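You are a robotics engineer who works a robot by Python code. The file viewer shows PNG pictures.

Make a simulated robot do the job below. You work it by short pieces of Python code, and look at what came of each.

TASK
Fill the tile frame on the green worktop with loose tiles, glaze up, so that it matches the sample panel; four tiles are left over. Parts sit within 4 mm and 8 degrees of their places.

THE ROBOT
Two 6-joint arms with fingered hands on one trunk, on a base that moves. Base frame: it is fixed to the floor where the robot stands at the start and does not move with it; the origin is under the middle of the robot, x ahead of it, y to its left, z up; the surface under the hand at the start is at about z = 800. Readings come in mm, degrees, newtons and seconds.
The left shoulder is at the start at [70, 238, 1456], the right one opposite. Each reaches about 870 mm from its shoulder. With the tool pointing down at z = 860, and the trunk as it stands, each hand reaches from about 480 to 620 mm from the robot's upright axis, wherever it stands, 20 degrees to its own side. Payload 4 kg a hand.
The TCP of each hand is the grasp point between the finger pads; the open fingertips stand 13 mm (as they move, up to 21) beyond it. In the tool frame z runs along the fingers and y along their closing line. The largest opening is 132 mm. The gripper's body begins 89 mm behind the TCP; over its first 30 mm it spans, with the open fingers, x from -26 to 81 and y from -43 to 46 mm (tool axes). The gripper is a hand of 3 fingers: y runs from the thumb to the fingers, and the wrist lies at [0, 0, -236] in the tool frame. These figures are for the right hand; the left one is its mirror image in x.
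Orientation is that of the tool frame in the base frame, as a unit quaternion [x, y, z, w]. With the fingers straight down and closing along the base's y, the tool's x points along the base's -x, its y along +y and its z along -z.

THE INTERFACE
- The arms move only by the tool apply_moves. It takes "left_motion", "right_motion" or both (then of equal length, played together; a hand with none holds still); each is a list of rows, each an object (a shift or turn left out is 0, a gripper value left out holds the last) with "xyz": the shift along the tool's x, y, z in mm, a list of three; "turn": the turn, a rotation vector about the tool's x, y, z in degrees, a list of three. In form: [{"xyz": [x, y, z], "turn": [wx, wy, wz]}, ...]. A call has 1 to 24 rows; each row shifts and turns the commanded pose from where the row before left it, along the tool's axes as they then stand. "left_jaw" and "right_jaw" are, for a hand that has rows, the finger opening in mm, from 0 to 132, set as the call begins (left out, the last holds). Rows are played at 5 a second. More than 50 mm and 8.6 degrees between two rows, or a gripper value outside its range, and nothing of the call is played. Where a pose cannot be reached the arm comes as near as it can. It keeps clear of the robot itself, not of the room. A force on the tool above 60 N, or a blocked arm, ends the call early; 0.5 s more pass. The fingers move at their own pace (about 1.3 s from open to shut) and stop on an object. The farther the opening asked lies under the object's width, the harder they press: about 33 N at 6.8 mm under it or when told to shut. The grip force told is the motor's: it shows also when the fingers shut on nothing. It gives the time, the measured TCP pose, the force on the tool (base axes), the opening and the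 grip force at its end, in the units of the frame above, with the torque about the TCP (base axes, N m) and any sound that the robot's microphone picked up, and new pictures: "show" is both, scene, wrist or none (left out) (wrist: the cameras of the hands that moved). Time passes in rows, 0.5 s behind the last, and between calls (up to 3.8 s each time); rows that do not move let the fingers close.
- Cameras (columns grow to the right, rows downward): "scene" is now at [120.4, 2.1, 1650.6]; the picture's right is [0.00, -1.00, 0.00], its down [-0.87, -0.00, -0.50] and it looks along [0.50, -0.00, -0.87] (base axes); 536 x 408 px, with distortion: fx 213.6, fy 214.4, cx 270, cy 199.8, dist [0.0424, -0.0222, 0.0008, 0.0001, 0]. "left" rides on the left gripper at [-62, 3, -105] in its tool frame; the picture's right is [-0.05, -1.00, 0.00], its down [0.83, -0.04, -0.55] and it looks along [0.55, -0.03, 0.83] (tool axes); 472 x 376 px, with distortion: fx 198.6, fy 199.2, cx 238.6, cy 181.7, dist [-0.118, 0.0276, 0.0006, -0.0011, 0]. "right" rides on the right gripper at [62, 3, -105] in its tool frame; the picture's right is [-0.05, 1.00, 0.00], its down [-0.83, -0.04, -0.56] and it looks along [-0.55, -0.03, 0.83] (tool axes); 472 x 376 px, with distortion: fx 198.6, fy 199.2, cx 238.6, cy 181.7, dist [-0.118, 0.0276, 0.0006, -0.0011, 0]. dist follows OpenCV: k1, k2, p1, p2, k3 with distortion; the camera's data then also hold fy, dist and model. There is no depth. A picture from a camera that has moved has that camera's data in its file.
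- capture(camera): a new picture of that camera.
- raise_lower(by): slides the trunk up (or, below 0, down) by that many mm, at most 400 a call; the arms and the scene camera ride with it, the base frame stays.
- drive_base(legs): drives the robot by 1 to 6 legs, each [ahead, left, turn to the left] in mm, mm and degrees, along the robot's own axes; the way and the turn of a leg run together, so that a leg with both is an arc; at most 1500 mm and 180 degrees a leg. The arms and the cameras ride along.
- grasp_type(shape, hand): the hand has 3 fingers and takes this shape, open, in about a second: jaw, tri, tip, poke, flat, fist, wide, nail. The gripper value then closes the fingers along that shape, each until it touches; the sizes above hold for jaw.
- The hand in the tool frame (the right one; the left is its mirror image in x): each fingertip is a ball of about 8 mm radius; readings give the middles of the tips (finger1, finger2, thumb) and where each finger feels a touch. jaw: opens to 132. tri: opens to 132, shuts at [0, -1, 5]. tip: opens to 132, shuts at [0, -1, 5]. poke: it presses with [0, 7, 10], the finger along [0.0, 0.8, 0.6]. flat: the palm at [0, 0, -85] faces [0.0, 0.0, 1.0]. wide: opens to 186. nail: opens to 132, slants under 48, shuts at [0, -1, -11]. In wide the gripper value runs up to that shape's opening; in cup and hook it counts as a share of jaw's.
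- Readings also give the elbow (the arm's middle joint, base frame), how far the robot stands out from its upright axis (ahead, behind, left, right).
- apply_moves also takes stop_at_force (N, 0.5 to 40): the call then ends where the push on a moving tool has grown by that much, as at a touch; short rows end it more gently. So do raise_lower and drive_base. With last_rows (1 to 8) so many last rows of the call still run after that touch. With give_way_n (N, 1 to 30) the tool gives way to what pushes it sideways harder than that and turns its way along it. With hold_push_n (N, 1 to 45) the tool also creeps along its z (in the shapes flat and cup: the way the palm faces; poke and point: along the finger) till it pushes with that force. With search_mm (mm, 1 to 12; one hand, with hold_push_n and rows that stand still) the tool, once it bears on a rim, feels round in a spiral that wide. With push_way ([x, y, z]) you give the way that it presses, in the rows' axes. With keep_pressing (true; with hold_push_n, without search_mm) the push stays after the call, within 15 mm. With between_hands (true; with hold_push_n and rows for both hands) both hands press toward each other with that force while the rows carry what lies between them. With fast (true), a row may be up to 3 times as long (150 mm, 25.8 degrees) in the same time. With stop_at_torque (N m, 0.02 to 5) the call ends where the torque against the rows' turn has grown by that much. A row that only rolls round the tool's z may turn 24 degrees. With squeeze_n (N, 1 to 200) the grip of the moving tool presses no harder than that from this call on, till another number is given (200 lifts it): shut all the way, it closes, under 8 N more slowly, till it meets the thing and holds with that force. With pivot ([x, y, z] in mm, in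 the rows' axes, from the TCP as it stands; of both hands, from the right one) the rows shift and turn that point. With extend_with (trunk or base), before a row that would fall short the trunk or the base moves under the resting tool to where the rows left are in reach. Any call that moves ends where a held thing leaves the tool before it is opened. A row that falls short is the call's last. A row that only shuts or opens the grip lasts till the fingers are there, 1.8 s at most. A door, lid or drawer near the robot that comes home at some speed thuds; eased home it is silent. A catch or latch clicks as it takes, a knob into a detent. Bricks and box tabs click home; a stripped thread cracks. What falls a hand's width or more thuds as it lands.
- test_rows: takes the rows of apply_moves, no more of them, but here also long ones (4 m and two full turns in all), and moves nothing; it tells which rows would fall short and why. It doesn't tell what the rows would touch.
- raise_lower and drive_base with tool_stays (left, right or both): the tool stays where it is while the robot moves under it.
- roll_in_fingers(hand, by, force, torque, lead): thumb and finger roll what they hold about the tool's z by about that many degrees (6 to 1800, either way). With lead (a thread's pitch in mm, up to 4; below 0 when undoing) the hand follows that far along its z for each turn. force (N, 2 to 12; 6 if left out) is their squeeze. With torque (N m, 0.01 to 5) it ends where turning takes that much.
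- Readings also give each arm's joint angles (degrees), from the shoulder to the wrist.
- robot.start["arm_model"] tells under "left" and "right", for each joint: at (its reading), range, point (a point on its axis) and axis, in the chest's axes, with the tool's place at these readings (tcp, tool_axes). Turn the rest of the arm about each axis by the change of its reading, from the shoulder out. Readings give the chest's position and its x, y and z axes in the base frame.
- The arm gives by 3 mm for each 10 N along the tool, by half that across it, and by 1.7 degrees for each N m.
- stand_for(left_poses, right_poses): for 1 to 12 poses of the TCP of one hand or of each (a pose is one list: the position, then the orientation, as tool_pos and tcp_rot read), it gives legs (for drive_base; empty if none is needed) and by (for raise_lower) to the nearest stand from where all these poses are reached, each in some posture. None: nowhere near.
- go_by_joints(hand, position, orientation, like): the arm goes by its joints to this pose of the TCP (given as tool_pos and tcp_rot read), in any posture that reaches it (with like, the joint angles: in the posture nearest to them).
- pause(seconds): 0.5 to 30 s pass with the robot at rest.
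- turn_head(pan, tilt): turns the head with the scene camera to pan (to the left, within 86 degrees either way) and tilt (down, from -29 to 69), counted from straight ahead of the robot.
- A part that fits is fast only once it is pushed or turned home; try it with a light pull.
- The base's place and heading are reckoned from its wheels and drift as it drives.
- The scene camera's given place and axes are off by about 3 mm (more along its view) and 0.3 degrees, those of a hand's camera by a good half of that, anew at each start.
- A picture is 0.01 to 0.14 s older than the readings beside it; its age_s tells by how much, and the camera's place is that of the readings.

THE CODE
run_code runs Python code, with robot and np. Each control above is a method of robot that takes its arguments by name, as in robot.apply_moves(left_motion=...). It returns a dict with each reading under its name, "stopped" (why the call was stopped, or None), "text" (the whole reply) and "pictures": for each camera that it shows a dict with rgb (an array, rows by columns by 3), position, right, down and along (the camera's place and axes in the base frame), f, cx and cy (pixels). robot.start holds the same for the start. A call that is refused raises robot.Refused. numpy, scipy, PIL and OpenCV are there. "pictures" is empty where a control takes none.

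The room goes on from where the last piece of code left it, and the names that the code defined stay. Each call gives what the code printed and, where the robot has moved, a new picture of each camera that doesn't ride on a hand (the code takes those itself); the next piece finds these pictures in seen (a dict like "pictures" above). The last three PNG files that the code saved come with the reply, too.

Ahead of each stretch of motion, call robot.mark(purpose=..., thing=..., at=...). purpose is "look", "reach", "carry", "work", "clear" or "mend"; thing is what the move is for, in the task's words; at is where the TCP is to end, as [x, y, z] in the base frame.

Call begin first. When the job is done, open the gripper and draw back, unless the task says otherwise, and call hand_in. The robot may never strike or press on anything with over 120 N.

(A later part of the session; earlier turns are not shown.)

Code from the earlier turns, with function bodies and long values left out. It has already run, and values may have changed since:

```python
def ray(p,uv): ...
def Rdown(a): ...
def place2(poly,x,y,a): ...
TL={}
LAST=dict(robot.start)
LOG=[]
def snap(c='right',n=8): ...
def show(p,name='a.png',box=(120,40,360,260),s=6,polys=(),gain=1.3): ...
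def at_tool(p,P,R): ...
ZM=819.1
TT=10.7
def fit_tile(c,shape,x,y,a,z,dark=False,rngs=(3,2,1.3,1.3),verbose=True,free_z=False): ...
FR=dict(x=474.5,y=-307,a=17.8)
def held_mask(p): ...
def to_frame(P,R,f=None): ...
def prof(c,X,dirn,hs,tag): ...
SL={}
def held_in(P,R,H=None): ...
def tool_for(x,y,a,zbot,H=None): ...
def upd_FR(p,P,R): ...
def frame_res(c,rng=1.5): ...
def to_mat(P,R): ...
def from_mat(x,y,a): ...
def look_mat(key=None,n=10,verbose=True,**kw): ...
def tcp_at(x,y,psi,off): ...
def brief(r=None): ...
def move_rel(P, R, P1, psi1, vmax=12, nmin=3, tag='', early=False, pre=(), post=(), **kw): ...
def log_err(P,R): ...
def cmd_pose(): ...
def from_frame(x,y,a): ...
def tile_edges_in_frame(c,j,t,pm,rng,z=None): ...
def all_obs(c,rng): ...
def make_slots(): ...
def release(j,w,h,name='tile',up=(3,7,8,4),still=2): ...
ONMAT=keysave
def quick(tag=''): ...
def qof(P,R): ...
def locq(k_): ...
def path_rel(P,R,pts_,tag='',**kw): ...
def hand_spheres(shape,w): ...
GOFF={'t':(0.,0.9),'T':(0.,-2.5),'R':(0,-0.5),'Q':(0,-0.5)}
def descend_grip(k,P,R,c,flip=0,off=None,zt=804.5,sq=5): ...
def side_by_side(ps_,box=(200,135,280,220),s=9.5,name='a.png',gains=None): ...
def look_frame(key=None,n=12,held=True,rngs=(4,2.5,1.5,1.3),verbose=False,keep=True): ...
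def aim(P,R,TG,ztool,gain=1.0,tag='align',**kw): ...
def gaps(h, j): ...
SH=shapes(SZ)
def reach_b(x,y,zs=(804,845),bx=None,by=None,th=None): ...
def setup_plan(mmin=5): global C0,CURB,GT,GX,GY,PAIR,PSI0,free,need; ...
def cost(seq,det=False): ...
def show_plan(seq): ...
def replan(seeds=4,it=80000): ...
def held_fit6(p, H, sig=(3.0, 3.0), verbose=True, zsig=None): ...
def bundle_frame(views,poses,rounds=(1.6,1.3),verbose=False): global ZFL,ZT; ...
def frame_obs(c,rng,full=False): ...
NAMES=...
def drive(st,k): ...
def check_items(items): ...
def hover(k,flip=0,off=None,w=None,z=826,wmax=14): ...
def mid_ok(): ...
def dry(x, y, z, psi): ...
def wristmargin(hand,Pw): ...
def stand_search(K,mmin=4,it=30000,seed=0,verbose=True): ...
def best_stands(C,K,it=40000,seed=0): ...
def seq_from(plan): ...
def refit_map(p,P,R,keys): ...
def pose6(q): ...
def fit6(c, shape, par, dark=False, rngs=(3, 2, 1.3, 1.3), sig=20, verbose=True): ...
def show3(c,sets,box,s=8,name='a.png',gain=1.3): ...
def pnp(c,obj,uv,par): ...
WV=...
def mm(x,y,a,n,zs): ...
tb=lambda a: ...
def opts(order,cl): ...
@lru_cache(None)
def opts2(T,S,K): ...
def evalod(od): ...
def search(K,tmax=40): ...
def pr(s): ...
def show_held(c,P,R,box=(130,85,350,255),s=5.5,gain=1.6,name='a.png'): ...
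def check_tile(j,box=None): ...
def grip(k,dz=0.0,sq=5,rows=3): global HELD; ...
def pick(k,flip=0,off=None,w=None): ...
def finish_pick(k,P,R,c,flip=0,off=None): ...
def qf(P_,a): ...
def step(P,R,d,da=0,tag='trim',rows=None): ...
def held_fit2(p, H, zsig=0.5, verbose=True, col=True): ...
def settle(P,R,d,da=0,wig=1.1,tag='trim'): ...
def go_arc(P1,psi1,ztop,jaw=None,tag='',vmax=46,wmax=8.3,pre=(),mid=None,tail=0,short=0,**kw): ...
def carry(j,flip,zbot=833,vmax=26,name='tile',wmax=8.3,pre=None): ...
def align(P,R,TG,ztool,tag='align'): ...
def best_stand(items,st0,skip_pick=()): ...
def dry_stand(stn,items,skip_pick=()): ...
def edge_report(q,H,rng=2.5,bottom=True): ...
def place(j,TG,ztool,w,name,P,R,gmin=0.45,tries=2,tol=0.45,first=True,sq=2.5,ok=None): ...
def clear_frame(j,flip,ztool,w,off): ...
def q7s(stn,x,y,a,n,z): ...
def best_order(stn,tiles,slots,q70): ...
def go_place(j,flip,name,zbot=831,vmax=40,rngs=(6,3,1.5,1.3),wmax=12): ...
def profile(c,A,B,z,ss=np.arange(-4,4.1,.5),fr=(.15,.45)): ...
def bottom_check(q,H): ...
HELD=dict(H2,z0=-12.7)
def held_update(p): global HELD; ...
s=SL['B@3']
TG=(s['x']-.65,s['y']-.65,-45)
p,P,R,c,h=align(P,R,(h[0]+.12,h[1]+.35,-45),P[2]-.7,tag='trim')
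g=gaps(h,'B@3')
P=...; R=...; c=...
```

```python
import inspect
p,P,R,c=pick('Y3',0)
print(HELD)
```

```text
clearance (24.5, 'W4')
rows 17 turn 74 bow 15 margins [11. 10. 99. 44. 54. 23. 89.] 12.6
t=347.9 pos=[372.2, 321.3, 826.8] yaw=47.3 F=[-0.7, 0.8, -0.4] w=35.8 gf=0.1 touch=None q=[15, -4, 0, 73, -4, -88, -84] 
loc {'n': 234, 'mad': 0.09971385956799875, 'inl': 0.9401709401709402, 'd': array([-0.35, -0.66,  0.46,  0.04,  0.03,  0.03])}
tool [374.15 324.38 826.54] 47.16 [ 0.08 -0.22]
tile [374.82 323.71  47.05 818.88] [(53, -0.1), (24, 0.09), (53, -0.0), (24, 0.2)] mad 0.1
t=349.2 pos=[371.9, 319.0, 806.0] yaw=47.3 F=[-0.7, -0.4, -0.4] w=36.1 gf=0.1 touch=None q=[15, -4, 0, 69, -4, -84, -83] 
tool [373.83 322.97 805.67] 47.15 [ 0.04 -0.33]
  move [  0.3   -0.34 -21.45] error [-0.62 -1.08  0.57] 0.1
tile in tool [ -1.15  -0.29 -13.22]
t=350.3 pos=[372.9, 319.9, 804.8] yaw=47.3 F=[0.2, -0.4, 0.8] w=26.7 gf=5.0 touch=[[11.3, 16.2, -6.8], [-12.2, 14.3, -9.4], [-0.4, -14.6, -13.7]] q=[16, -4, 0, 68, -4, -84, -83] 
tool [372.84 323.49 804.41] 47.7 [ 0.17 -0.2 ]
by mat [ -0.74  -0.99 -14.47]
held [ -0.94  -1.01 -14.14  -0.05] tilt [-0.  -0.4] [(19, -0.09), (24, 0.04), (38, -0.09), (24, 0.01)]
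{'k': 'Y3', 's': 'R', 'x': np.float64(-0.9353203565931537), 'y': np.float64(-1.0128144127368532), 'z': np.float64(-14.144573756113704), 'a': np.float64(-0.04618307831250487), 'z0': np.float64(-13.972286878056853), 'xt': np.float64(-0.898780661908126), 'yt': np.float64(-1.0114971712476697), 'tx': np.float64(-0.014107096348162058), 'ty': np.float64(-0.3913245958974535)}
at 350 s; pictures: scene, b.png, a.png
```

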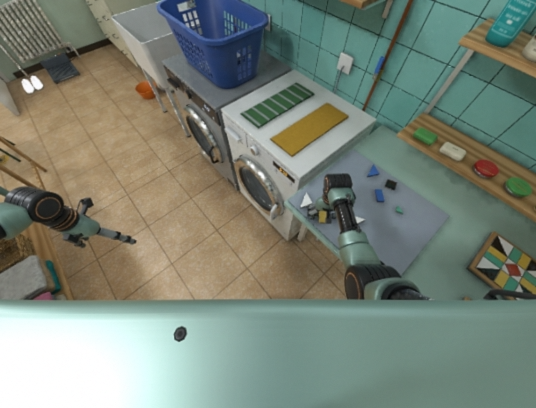

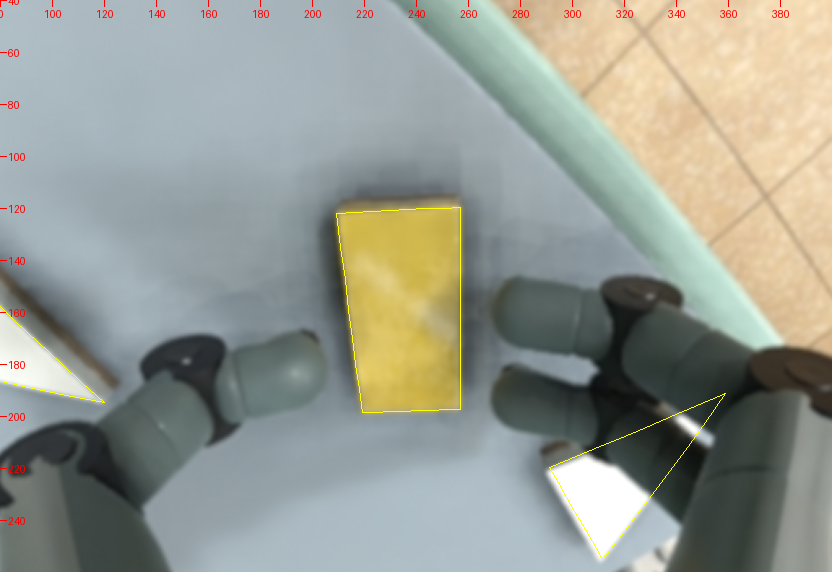

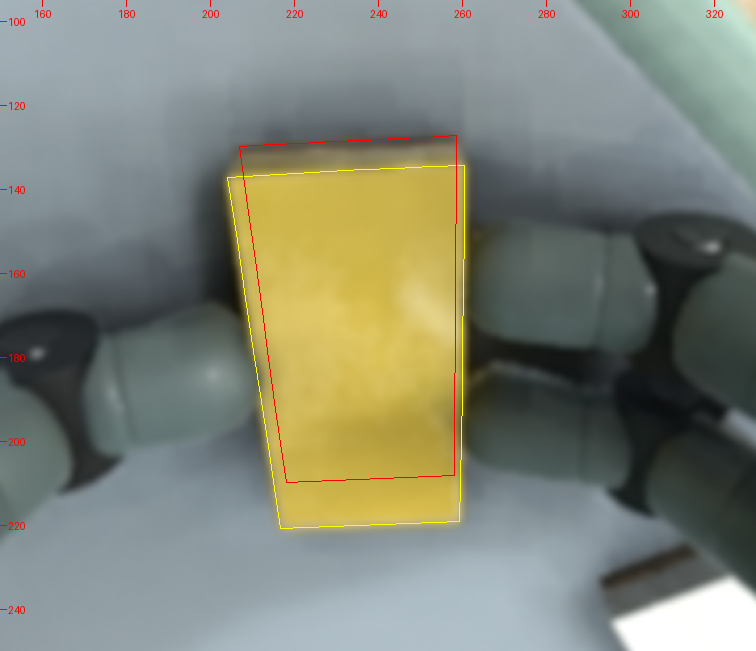

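```python
p,P,R,c=go_place('Y@0',0,NAMES['Y'])
show_held(c,P,R)
print(HELD)
bottom_check(p,HELD)
for TG in [(60.97,-14.67,0),(60.97,-14.8,0),(61.1,-14.7,0)]: print(TG,gaps(TG,'Y@0'))
```

```text
rows 22 turn -29 bow 0 margins [11. 10. 99. 47. 57. 24. 63.] 10.9
t=352.0 pos=[381.9, 290.3, 827.8] yaw=45.9 F=[-0.4, -0.1, 0.3] w=12.4 gf=0.0 touch=None q=[11, -1, 0, 79, -1, -90, -83] ['stopped in row 7 (right hand): the held thing left the tool; the commanded pose is now the measured one']
Traceback (most recent call last):
  File "code197", line 1, in <module>
    p,P,R,c=go_place('Y@0',0,NAMES['Y'])
            ~~~~~~~~^^^^^^^^^^^^^^^^^^^^
  File "code178", line 2, in go_place
    r=carry(j,flip,zbot=zbot,vmax=vmax,wmax=wmax,name=name); assert not r['stopped'],r['stopped']
                                                                    ^^^^^^^^^^^^^^^^
AssertionError: stopped in row 7 (right hand): the held thing left the tool; the commanded pose is now the measured one
at 352 s; pictures: scene
```

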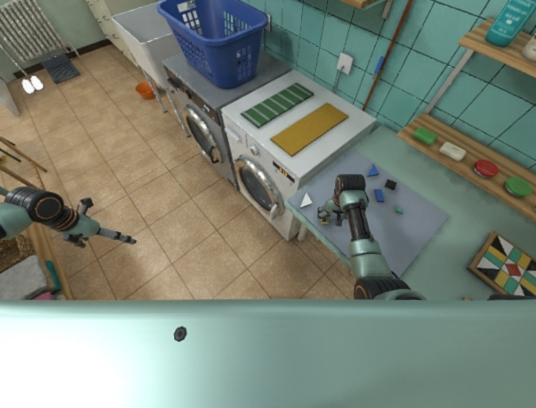

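```python
c=snap('right')
from PIL import Image
Image.fromarray(c['rgb']).resize((472*2,376*2),Image.LANCZOS).save('a.png')
s=snap('scene')
Image.fromarray(s['rgb'][140:300,270:460]).resize((190*5,160*5),Image.LANCZOS).save('b.png')
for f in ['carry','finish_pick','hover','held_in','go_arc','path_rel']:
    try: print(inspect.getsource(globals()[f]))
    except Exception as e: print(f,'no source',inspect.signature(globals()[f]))
print(LAST['text'])
```

```text
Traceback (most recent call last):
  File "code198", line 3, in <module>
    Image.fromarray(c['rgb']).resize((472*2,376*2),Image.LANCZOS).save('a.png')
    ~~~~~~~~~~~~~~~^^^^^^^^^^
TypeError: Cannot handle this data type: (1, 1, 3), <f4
at 352 s; pictures: none, as the robot has not moved
```

```python
Image.fromarray(np.clip(c['rgb'],0,255).astype('uint8')).resize((472*2,376*2),Image.LANCZOS).save('a.png')
s=snap('scene')
Image.fromarray(np.clip(s['rgb'],0,255).astype('uint8')[140:300,270:460]).resize((190*5,160*5),Image.LANCZOS).save('b.png')
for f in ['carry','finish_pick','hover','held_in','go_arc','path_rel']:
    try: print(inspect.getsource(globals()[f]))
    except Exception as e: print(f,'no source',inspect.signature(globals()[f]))
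print(LAST['text'])
```

```text
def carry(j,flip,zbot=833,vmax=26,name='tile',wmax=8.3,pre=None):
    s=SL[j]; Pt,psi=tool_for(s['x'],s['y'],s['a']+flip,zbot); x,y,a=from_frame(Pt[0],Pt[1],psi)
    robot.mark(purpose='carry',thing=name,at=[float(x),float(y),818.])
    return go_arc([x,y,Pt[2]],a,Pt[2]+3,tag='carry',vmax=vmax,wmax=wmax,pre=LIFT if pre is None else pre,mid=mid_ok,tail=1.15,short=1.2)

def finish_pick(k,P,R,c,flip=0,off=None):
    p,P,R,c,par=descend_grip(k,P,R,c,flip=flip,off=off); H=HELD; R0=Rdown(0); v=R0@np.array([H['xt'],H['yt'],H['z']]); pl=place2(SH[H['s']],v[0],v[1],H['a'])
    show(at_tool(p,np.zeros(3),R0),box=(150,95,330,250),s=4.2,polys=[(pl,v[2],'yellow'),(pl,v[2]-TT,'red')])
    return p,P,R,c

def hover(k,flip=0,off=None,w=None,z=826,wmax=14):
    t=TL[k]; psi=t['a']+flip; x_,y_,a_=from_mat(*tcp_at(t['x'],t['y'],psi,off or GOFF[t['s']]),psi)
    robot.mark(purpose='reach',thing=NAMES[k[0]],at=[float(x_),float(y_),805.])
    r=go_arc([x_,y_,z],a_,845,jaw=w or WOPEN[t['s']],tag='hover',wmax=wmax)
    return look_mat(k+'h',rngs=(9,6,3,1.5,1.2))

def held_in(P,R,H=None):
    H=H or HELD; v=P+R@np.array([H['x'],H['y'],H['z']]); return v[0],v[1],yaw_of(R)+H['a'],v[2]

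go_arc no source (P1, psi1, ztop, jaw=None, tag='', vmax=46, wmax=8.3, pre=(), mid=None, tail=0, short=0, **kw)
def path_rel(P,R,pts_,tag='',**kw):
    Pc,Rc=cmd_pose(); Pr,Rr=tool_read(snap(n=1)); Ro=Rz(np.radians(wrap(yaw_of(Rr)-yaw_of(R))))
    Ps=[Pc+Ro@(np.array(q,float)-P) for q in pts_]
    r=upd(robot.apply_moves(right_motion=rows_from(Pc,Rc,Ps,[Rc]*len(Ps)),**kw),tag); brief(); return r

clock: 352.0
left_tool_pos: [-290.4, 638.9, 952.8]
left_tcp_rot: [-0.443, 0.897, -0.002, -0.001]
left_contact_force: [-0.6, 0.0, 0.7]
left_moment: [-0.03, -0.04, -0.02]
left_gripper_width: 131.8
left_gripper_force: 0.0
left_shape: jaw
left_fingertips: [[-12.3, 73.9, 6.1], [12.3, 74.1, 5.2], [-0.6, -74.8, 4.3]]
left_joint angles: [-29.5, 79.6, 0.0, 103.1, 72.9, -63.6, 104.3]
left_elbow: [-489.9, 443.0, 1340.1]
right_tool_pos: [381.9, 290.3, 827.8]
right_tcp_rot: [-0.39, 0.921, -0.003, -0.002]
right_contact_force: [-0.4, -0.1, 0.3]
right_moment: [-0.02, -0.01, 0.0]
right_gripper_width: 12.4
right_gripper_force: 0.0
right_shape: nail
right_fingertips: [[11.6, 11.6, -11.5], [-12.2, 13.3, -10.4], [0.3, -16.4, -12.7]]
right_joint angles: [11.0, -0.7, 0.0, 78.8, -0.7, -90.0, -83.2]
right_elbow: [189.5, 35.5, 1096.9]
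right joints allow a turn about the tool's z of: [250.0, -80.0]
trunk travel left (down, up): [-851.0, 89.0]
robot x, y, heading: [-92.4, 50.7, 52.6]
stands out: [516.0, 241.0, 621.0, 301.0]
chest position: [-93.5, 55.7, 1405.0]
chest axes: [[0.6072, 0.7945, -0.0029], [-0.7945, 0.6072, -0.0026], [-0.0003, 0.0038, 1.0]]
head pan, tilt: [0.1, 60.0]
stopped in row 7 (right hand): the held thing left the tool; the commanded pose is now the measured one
at 352 s; pictures: a.png, b.png
```

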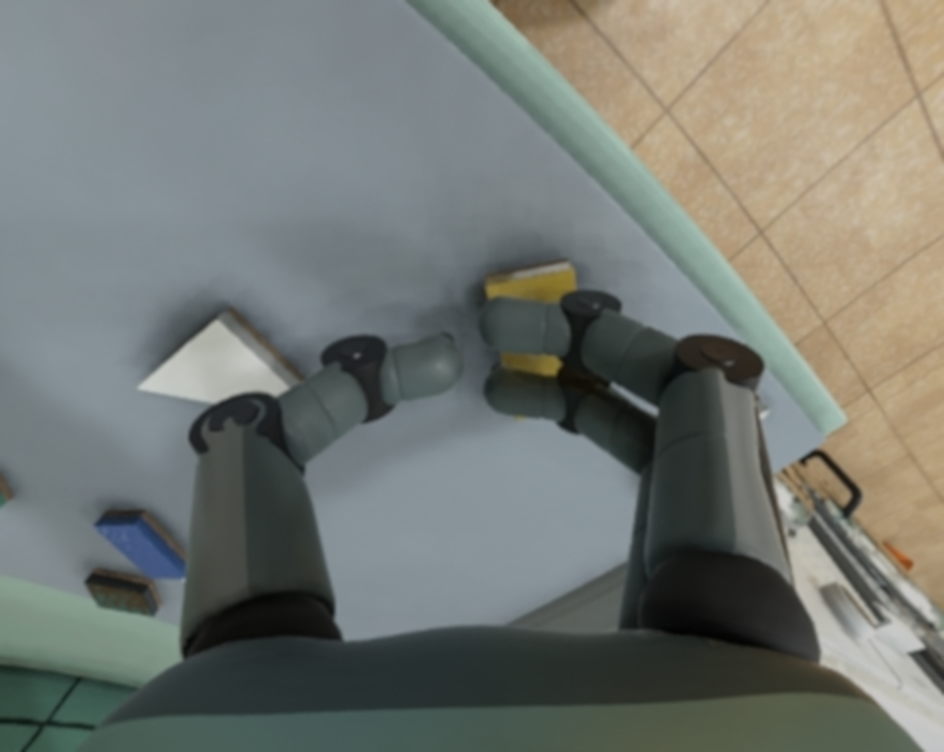

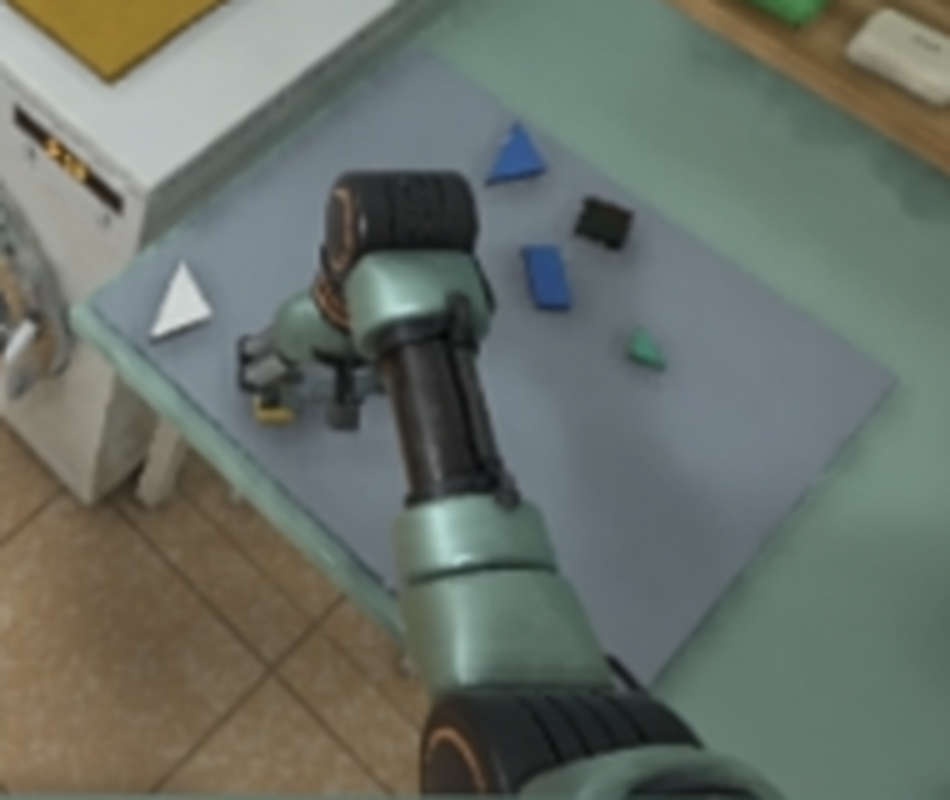

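```python
for i,(tag,r) in enumerate(LOG):
    if tag in('grip','carry') or (i>=len(LOG)-6):
        print(i,tag,r['clock'],r['right_tool_pos'],'F',r['right_contact_force'],'w',r['right_gripper_width'],'gf',r['right_gripper_force'],r.get('right_touch'),r.get('right_fingertips') if tag=='grip' else '')
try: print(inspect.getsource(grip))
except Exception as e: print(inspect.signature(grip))
```

```text
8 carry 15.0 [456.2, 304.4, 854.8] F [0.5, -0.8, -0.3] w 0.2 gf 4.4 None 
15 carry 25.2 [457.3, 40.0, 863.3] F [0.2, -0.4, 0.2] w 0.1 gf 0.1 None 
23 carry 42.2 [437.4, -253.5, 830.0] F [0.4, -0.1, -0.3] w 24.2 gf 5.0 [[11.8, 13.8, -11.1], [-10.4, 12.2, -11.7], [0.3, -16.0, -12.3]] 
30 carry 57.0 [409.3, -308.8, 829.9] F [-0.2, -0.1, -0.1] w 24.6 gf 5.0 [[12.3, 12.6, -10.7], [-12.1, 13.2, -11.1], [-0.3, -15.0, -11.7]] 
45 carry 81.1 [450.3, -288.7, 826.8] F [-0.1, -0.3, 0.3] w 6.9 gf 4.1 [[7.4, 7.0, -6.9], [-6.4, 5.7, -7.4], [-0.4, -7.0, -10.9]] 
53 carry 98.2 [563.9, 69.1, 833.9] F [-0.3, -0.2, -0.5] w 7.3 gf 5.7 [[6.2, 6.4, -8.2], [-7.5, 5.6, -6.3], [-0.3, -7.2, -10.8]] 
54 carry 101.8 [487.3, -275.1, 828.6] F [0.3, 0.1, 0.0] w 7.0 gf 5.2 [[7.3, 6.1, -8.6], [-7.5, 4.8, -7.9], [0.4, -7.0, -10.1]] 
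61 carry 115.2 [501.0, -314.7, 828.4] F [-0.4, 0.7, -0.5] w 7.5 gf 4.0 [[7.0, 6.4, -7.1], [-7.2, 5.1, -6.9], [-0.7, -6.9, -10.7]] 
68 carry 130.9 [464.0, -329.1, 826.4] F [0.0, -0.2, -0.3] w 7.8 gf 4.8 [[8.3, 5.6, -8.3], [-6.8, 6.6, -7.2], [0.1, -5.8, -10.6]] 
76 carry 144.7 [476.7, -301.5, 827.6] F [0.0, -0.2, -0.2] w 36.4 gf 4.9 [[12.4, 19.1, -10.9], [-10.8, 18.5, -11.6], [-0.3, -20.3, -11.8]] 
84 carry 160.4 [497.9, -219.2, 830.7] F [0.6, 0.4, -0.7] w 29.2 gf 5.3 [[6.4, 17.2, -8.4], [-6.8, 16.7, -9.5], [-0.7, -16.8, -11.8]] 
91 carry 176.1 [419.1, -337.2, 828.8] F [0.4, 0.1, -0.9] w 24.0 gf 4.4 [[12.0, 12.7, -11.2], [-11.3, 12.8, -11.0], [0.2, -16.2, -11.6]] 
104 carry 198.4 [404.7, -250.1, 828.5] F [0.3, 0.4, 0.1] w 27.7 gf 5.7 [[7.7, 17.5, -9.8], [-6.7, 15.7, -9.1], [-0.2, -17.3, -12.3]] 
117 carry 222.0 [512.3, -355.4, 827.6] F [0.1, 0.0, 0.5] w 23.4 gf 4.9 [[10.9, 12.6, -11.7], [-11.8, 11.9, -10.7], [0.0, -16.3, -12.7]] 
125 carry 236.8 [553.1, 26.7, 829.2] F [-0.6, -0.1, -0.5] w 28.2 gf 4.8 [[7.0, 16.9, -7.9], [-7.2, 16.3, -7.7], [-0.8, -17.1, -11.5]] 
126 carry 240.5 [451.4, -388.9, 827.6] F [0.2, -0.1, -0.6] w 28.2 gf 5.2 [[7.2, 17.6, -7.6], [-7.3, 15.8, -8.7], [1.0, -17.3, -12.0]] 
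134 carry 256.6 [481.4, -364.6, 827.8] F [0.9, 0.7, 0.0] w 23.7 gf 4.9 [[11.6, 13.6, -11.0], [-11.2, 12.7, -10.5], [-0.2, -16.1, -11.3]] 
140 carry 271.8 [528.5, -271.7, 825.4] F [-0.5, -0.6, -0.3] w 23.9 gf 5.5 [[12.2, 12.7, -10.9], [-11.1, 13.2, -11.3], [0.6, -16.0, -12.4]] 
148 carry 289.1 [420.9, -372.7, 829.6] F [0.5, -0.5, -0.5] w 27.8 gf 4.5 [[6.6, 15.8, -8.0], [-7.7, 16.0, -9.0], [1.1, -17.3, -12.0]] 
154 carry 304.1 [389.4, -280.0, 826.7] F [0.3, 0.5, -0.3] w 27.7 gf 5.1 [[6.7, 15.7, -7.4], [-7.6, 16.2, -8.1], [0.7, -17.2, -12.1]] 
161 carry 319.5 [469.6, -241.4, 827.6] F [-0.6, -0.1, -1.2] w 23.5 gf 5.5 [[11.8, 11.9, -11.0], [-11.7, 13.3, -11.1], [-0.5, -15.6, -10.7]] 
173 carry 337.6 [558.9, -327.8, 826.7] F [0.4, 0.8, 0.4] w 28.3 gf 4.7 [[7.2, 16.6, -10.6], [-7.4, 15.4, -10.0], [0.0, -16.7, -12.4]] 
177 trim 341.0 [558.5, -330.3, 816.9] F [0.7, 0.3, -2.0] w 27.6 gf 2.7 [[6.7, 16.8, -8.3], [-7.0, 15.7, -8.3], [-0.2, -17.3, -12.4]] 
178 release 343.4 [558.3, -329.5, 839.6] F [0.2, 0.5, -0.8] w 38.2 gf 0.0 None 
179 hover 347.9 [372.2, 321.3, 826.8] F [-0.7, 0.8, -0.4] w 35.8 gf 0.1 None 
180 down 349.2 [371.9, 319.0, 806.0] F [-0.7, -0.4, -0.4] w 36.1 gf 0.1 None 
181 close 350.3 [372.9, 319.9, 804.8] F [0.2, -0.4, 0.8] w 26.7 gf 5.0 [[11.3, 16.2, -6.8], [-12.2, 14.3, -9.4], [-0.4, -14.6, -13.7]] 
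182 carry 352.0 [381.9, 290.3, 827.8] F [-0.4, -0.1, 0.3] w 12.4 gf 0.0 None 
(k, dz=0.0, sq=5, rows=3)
at 352 s; pictures: none, as the robot has not moved
```

```python
for i,(tag,r) in enumerate(LOG):
    if tag in('close','down'):
        print(i,tag,r['clock'],r['right_tool_pos'],'F',r['right_contact_force'],'w',r['right_gripper_width'],'gf',r['right_gripper_force'],r.get('right_touch'),r.get('right_fingertips') if tag=='close' else '')
ONMAT.discard('Y3')
p,P,R,c=look_mat('Y3x',rngs=(9,6,3,1.5,1.2))
t=TL['Y3']; print(t)
show(c,name='b.png',box=(200,100,330,230),s=7,polys=[(place2(SH['R'],t['x'],t['y'],t['a']),ZM,'red')])
```

```text
4 down 9.8 [458.3, 326.7, 827.3] F [-0.4, -0.1, 0.4] w 28.9 gf 0.1 None 
7 close 13.6 [457.6, 327.0, 823.7] F [0.6, -0.3, -0.8] w 9.3 gf 5.7 [[7.2, 5.8, 4.7], [-7.5, 5.7, 4.8], [0.5, -6.2, 4.0]] [[12.0, 11.1, 4.8], [-11.3, 10.4, 4.8], [0.7, -13.9, 3.7]]
10 down 17.5 [461.8, 334.6, 822.7] F [-0.7, 0.0, 0.3] w 27.8 gf 0.0 None 
12 close 19.2 [461.7, 334.2, 822.6] F [-0.5, -1.8, 3.7] w 15.8 gf 0.0 [None, None, [1.1, -19.2, 14.8]] [[11.6, 15.8, 5.0], [-12.6, 15.2, 5.5], [-0.2, -17.2, 4.7]]
19 down 34.1 [555.1, 151.2, 808.4] F [0.0, -0.1, -0.4] w 38.5 gf 0.0 None 
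21 close 35.8 [556.2, 151.6, 806.2] F [-0.3, 0.5, 3.0] w 29.3 gf 0.1 [[11.6, 13.1, -7.3], [-11.0, 13.5, -6.1], [1.0, -21.6, -5.8]] [[11.2, 20.2, -11.0], [-11.8, 20.7, -11.6], [0.0, -24.6, -12.2]]
28 down 51.2 [479.5, 49.6, 805.2] F [0.2, 0.4, -0.1] w 32.2 gf 0.0 [[11.9, 19.3, -1.7], [-11.1, 19.7, -2.2], None] 
29 close 52.4 [479.8, 47.4, 805.8] F [-0.3, -0.2, 0.2] w 25.1 gf 4.9 [[11.7, 13.2, -10.6], [-11.5, 13.1, -10.7], [0.3, -14.8, -11.7]] [[11.6, 20.2, -10.8], [-11.3, 20.7, -10.8], [-0.1, -21.6, -12.8]]
43 down 74.9 [435.1, 84.1, 804.9] F [-0.4, 0.0, 1.2] w 19.2 gf 0.1 [None, [-11.8, 15.9, -3.6], [-0.2, -18.0, -2.8]] 
44 close 76.0 [434.2, 84.4, 805.2] F [-0.6, -1.2, 1.3] w 9.0 gf 3.7 [[6.7, 6.7, -6.5], [-8.2, 6.3, -6.1], [0.0, -7.0, -12.3]] [[11.6, 12.3, -11.1], [-11.6, 11.3, -10.9], [-0.3, -14.1, -11.9]]
51 down 93.2 [624.4, 339.2, 805.9] F [-0.7, -0.4, 0.8] w 17.3 gf 0.0 None 
52 close 94.3 [623.0, 337.9, 805.6] F [-0.1, 0.0, 2.3] w 8.8 gf 4.8 [[7.9, 6.8, -6.2], [-8.2, 6.9, -5.3], [0.6, -6.9, -11.8]] [[11.3, 10.9, -11.4], [-12.4, 10.5, -11.1], [-0.4, -13.6, -12.4]]
55 down 102.7 [489.8, -276.3, 812.2] F [0.5, 0.1, -0.3] w 6.9 gf 4.7 [[7.5, 6.4, -8.6], [-6.0, 5.4, -9.1], [0.0, -7.4, -11.3]] 
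59 down 109.8 [728.1, 71.6, 805.9] F [0.4, -0.2, 1.1] w 19.3 gf 0.0 [[10.4, 16.7, -2.8], None, None] 
60 close 111.1 [727.8, 72.1, 805.4] F [-0.8, -0.5, 0.3] w 9.3 gf 4.5 [[7.2, 7.6, -6.5], [-7.5, 5.2, -7.2], [-0.2, -6.8, -11.6]] [[11.2, 12.6, -10.7], [-12.0, 11.0, -10.7], [0.6, -13.9, -13.1]]
66 down 125.0 [618.5, 431.9, 805.8] F [-0.5, -0.2, 2.6] w 18.2 gf 0.1 [[12.0, 17.5, -3.0], [-11.0, 16.9, -3.1], [1.0, -16.8, -3.2]] 
67 close 126.1 [619.9, 432.2, 804.1] F [-1.9, -0.1, 1.5] w 10.3 gf 4.9 [[8.1, 8.1, -7.7], [-7.5, 7.1, -8.2], [-0.3, -6.0, -13.3]] [[11.8, 11.5, -10.9], [-12.1, 12.7, -11.0], [-0.7, -14.5, -13.1]]
74 down 139.6 [405.3, 24.2, 805.8] F [-0.6, -0.4, 1.8] w 48.4 gf 0.1 [None, [-12.6, 28.5, -2.7], None] 
75 close 140.7 [406.1, 24.4, 804.8] F [-1.2, -0.9, 2.9] w 37.6 gf 5.3 [[11.2, 20.1, -7.2], [-11.1, 19.4, -8.8], [0.1, -21.3, -12.8]] [[12.3, 25.8, -11.8], [-11.2, 26.2, -11.8], [0.2, -28.3, -12.9]]
82 down 155.1 [646.1, 63.6, 805.7] F [-0.2, -0.5, 0.8] w 37.5 gf 0.1 [[11.9, 22.1, -1.4], None, None] 
83 close 156.1 [647.3, 64.4, 804.0] F [-0.1, -0.6, 4.0] w 30.1 gf 4.6 [[9.4, 18.0, -8.1], [-7.9, 18.1, -7.7], [0.0, -20.5, -8.5]] [[11.6, 21.7, -12.2], [-12.2, 22.5, -12.8], [-0.5, -24.4, -13.6]]
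89 down 170.0 [723.3, 160.5, 806.6] F [0.0, 0.4, 2.0] w 35.7 gf 0.0 [[12.6, 21.3, -2.3], [-11.5, 22.3, -1.8], None] 
90 close 171.1 [723.3, 158.6, 804.6] F [-0.2, -1.3, 1.1] w 25.5 gf 4.8 [[13.1, 14.5, -8.3], [-11.5, 13.8, -9.3], [-0.1, -16.0, -12.8]] [[11.5, 19.9, -11.6], [-12.5, 20.2, -11.7], [0.0, -23.3, -13.2]]
102 down 191.3 [686.1, 431.0, 806.0] F [0.3, -0.3, 1.6] w 37.0 gf 0.1 [[9.9, 21.7, -2.8], [-12.4, 22.4, -2.7], None] 
103 close 192.4 [684.0, 430.5, 804.9] F [-1.8, 0.0, 4.3] w 29.5 gf 5.2 [[8.2, 17.7, -5.3], [-8.6, 16.4, -6.8], [0.1, -17.1, -11.7]] [[12.1, 23.0, -11.0], [-12.6, 21.5, -10.2], [-0.1, -24.5, -11.9]]
113 down 213.2 [453.7, 421.3, 805.9] F [0.5, -0.2, 0.8] w 35.5 gf 0.1 None 
114 close 214.3 [454.2, 421.4, 804.0] F [-0.3, -0.2, 1.8] w 26.2 gf 4.9 [[12.8, 14.6, -7.3], [-10.8, 14.8, -7.0], [0.5, -16.0, -11.8]] [[12.8, 20.2, -11.3], [-11.7, 19.4, -11.3], [-0.2, -22.9, -12.7]]
123 down 232.6 [541.5, 336.4, 806.0] F [-0.6, -1.3, 2.4] w 37.2 gf 0.2 [[10.7, 21.7, -3.0], [-11.1, 22.0, -3.5], None] 
124 close 233.7 [542.5, 338.3, 803.8] F [0.4, 2.4, 4.7] w 30.0 gf 4.8 [[10.2, 17.4, -5.5], [-8.2, 17.1, -8.6], [0.2, -18.3, -10.4]] [[12.0, 21.8, -10.9], [-12.1, 21.3, -10.9], [0.2, -24.8, -12.4]]
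132 down 250.8 [372.9, 220.9, 805.3] F [0.5, -0.3, 1.5] w 36.9 gf 0.0 [None, [-11.1, 21.6, -2.0], [0.0, -28.0, -1.9]] 
133 close 251.9 [371.8, 221.0, 803.9] F [-0.2, 0.1, 2.6] w 25.1 gf 4.9 [[11.7, 13.5, -8.4], [-10.9, 13.8, -8.6], [0.0, -17.0, -11.8]] [[12.4, 19.6, -11.0], [-11.9, 19.0, -10.4], [-0.1, -22.9, -11.8]]
138 down 265.6 [533.5, 425.9, 805.9] F [-0.9, -0.6, 1.6] w 35.3 gf 0.1 [[12.8, 21.2, -2.8], [-9.8, 20.6, -2.7], None] 
139 close 266.7 [535.1, 426.9, 804.7] F [0.3, -0.1, 2.2] w 26.2 gf 5.1 [[12.1, 15.3, -7.9], [-11.1, 15.3, -7.7], [-0.1, -17.0, -11.6]] [[11.1, 20.2, -11.1], [-11.8, 20.5, -10.7], [-0.9, -23.1, -13.3]]
146 down 282.9 [474.6, 142.1, 805.5] F [-0.1, -0.1, 1.4] w 37.3 gf 0.1 None 
147 close 283.9 [474.3, 140.5, 804.3] F [1.0, 0.2, 1.4] w 29.3 gf 5.0 [[10.0, 17.1, -6.4], [-6.6, 17.1, -8.7], [0.2, -16.9, -11.5]] [[11.9, 21.6, -11.2], [-11.2, 22.9, -10.6], [0.0, -24.2, -13.1]]
152 down 297.4 [557.3, 57.5, 806.0] F [-1.5, 0.1, 4.1] w 38.4 gf 0.1 [[11.1, 21.6, -3.1], [-13.1, 22.9, -3.4], None] 
153 close 298.5 [556.0, 59.1, 803.4] F [-0.5, -0.3, 2.7] w 29.1 gf 4.9 [[9.9, 16.6, -5.8], [-9.4, 16.6, -6.7], [0.9, -17.6, -11.4]] [[11.3, 21.3, -11.3], [-11.5, 21.5, -10.2], [0.0, -25.2, -12.6]]
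159 down 313.4 [546.8, 240.2, 805.1] F [0.4, -0.4, 2.6] w 36.3 gf 0.0 [[11.0, 21.4, -3.0], [-12.0, 21.2, -2.6], [0.1, -27.2, -2.8]] 
160 close 314.5 [547.5, 238.9, 804.7] F [-1.3, 0.2, 1.8] w 26.8 gf 5.2 [[11.5, 14.9, -9.1], [-12.0, 15.5, -7.6], [0.8, -18.1, -10.4]] [[11.8, 20.1, -11.8], [-12.1, 20.5, -12.1], [0.1, -22.4, -13.1]]
171 down 331.7 [388.7, 137.7, 806.6] F [0.3, 0.7, 0.8] w 37.9 gf 0.0 [[12.9, 23.5, -3.9], None, None] 
172 close 332.8 [388.7, 137.7, 805.5] F [0.5, 0.2, 2.2] w 29.4 gf 5.0 [[10.8, 18.1, -5.4], [-8.5, 16.9, -6.7], [0.5, -17.4, -12.6]] [[11.6, 22.6, -12.0], [-11.5, 20.3, -11.4], [0.4, -23.9, -11.9]]
180 down 349.2 [371.9, 319.0, 806.0] F [-0.7, -0.4, -0.4] w 36.1 gf 0.1 None 
181 close 350.3 [372.9, 319.9, 804.8] F [0.2, -0.4, 0.8] w 26.7 gf 5.0 [[11.3, 16.2, -6.8], [-12.2, 14.3, -9.4], [-0.4, -14.6, -13.7]] [[11.3, 19.6, -12.0], [-11.3, 19.5, -11.4], [-0.3, -22.1, -13.1]]
loc {'n': 107, 'mad': 0.09765076891281005, 'inl': 0.9719626168224299, 'd': array([ 0.95, -0.42,  0.16,  0.07, -0.09, -0.51])}
tool [383.47 291.64 827.94] 45.82 [ 0.04 -0.25]
{'s': 'R', 'x': np.float64(374.8197350821541), 'y': np.float64(323.7055968994629), 'a': np.float64(47.04954874084119), 'fit': True}
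at 352 s; pictures: b.png
```

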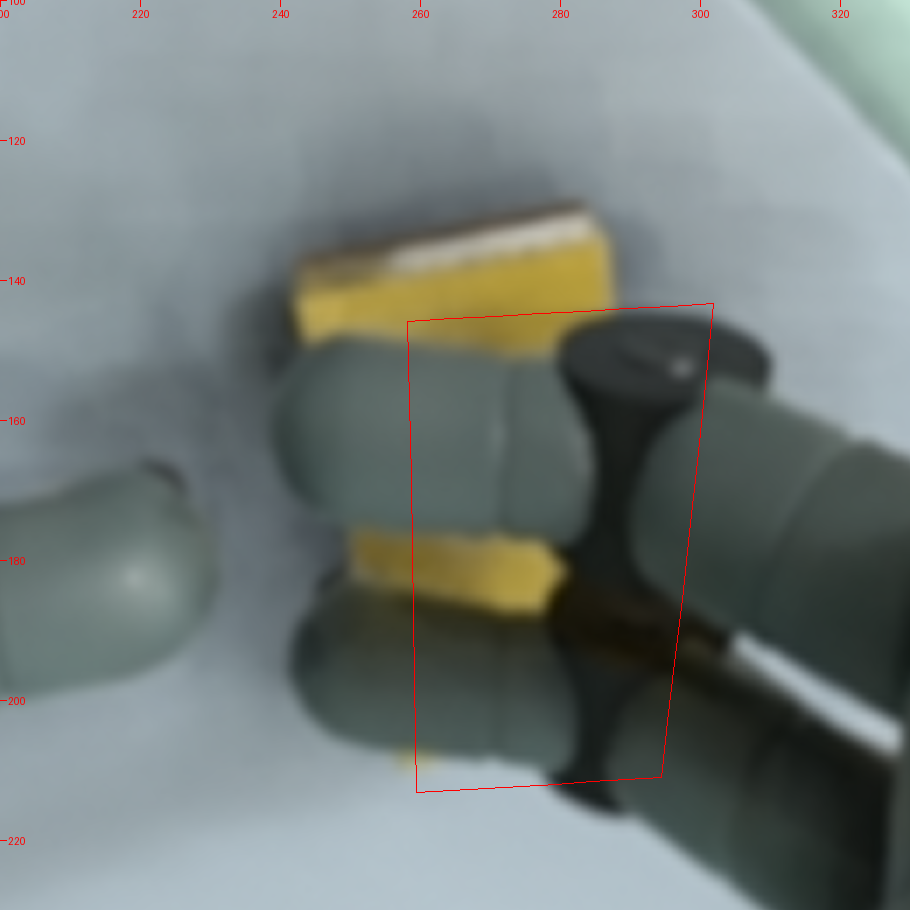

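```python
def bp(c,uv,z):
    D=ray(c,np.array(uv,float).reshape(-1,2)); pos=c['position']; return pos[:2]+D[:,:2]*((z-pos[2])/D[:,2])[:,None]
E=bp(c,[(242,142.5),(287,135),(256,211)],ZM); print(E, np.linalg.norm(E[1]-E[0]),np.linalg.norm(E[2]-E[0]),SH['R'])
d=E[2]-E[0]; a=np.degrees(np.arctan2(d[1],d[0])); ctr=(E[1]+E[2])/2; print(ctr,a)
n1=(E[1]-E[0]); print(np.degrees(np.arctan2(n1[1],n1[0]))-90)
show(c,name='b.png',box=(200,100,330,230),s=7,polys=[(place2(SH['R'],*ctr,a),ZM,'red'),(place2(SH['R'],*ctr,a),ZM-TT,'blue')])
```

```text
[[370.86953211 283.95953896]
 [348.06637079 300.86450091]
 [404.88859144 331.4897898 ]] 28.385945544241142 58.450159474563364 [[ 28.75606654  14.00102241]
 [-28.75606654  14.00102241]
 [-28.75606654 -14.00102241]
 [ 28.75606654 -14.00102241]]
[376.47748112 316.17714535] 54.407379086439086
53.44887314727433
at 352 s; pictures: b.png
```

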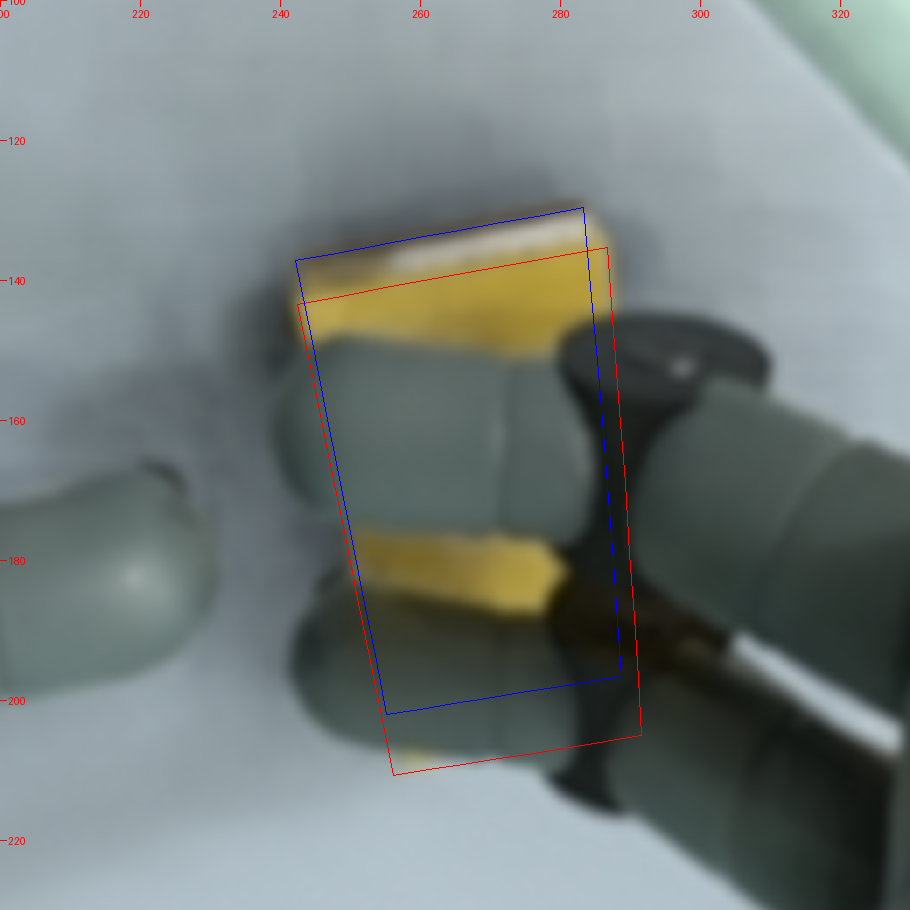

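```python
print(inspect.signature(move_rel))
TL['Y3'].update(x=ctr[0],y=ctr[1],a=54.0); t=TL['Y3']
xy=tcp_at(t['x'],t['y'],t['a'],GOFF['R'])
x_,y_,a_=from_mat(*xy,t['a'])
robot.mark(purpose='mend',thing=NAMES['Y'],at=[float(x_),float(y_),804.])
r=move_rel(P,R,np.r_[xy,823],t['a'],vmax=9,tag='hover',right_jaw=36)
p,P,R,c=look_mat('Y3h2',rngs=(6,3,1.5,1.2))
par,per=fit_tile(c,'R',t['x'],t['y'],t['a'],ZM)
fit6(dict(c,wv=WV['Y']),'R',[par[0],par[1],ZM,par[2],0,0],rngs=(2,1.3,1.3),sig=6,verbose=True)
show(c,name='b.png',box=(150,80,330,240),s=5,polys=[(place2(SH['R'],*par[:3]),ZM,'red'),(place2(SH['R'],*par[:3]),ZM-TT,'blue')])
```

```text
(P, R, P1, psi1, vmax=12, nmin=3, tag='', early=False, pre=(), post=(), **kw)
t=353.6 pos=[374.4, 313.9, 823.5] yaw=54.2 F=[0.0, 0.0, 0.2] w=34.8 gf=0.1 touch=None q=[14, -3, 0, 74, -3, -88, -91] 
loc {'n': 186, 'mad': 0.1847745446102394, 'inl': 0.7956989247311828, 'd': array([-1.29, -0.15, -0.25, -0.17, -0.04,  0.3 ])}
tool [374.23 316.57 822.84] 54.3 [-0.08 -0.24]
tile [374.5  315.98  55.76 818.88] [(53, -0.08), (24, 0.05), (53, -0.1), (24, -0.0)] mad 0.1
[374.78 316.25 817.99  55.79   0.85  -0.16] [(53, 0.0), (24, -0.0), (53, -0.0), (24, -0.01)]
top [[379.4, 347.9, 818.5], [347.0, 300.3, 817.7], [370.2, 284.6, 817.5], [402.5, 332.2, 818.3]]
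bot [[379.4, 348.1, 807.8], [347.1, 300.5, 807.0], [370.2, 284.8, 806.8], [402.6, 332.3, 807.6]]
at 354 s; pictures: scene, b.png
```

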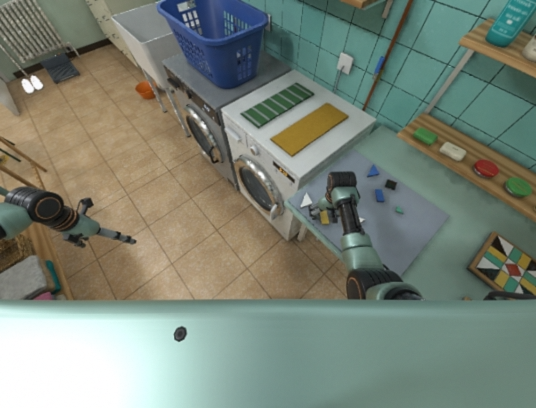

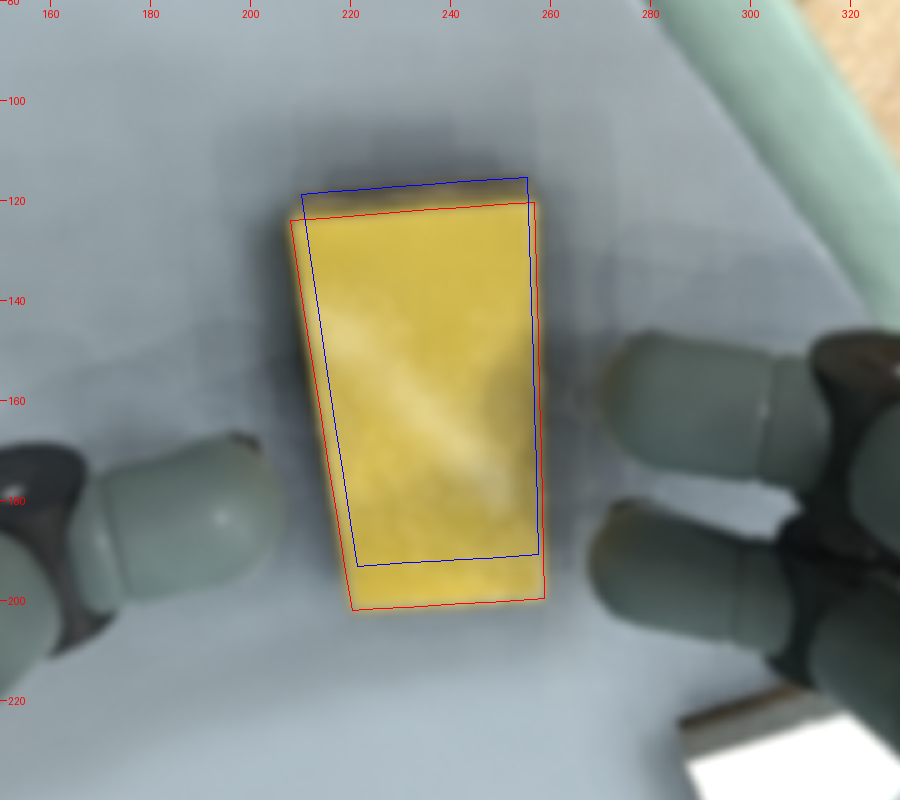

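```python
t.update(x=par[0],y=par[1],a=par[2]); ONMAT.add('Y3')
Pc,_=cmd_pose(); dz=np.clip(P[2]-Pc[2],-1.5,1.5)*0.6; print(Pc,dz)
r=move_rel(P,R,np.r_[tcp_at(par[0],par[1],par[2],GOFF['R']),803.6+dz],par[2],vmax=9,tag='down',early=True)
p,P,R,c=look_mat('Y3d2',n=6,verbose=False); log_err(P,R)
par,per=fit_tile(c,'R',t['x'],t['y'],t['a'],ZM,verbose=False); v=R.T@(np.r_[par[:2],ZM]-P); print('tile in tool',v.round(2), par)
print(LAST['right_fingertips'],cmd_pose()[0])
show(c,name='b.png',box=(150,80,330,240),s=5,polys=[(place2(SH['R'],*par[:3]),ZM,'red'),(place2(SH['R'],*par[:3]),ZM-TT,'blue')])
```

```text
[373.26806904 312.91025897 822.76666667] 0.045718592840103156
t=355.2 pos=[372.7, 313.3, 804.5] yaw=55.5 F=[0.1, 0.2, 4.5] w=35.7 gf=0.1 touch=[[12.9, 21.9, -3.1], [-10.5, 21.8, -2.5], [0.6, -26.7, -3.3]] q=[14, -3, 0, 70, -3, -84, -92] 
tool [374.14 316.63 805.53] 55.92 [0.2  0.04]
  move [ -0.14  -0.31 -19.2 ] error [0.05 0.37 1.88] 0.16
tile in tool [  0.33  -0.69 -13.35] [374.48050849 315.9610224   55.74246407 818.88303856]
[[11.9, 26.2, -10.9], [-12.7, 26.3, -11.5], [0.4, -27.1, -12.3]] [372.99782276 312.69538303 803.76666667]
at 355 s; pictures: scene, b.png
```

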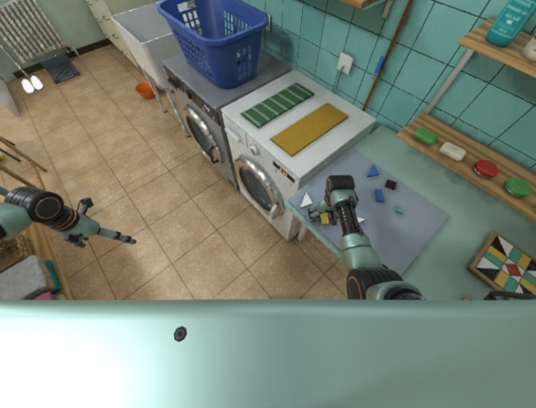

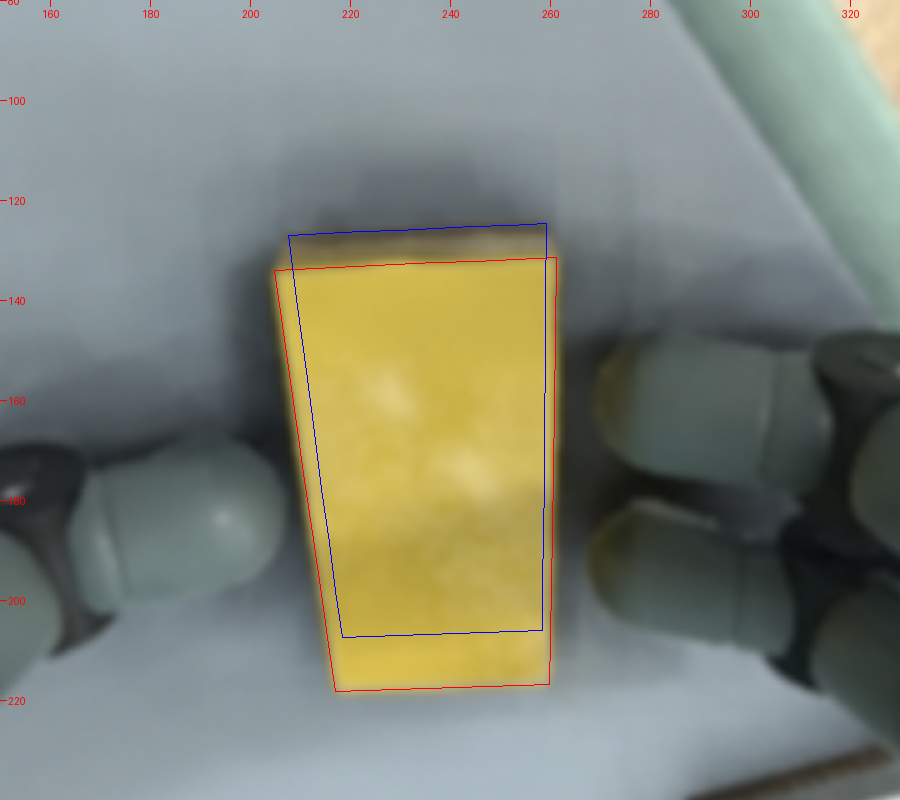

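```python
p,P,R,c,par=grip('Y3',0.3,sq=5)
H=HELD; R0=Rdown(0); v=R0@np.array([H['xt'],H['yt'],H['z']]); pl=place2(SH[H['s']],v[0],v[1],H['a'])
show(at_tool(p,np.zeros(3),R0),box=(150,95,330,250),s=4.2,polys=[(pl,v[2],'yellow'),(pl,v[2]-TT,'red')])
print(HELD, LAST['right_fingertips'])
```

```text
t=356.3 pos=[373.3, 312.8, 804.7] yaw=55.5 F=[-0.3, -0.6, 2.3] w=26.1 gf=5.2 touch=[[12.4, 14.0, -8.9], [-11.9, 16.0, -7.3], [-0.7, -15.7, -12.8]] q=[14, -3, 0, 70, -3, -84, -92] 
tool [374.29 316.78 804.58] 55.94 [0.22 0.05]
by mat [  0.6   -1.24 -14.31]
held [  0.35  -1.3  -13.92   0.06] tilt [ 0.1 -0.3] [(21, -0.1), (24, 0.04), (37, -0.1), (24, 0.0)]
{'k': 'Y3', 's': 'R', 'x': np.float64(0.3524939819356981), 'y': np.float64(-1.2957078808863804), 'z': np.float64(-13.920613174754392), 'a': np.float64(0.06014710922196128), 'z0': np.float64(-13.860306587377195), 'xt': np.float64(0.3782105500003016), 'yt': np.float64(-1.3058817957426756), 'tx': np.float64(0.10895793991855368), 'ty': np.float64(-0.275412593644886)} [[12.0, 19.6, -10.9], [-12.0, 20.2, -10.5], [0.5, -22.4, -12.7]]
at 356 s; pictures: scene, a.png
```

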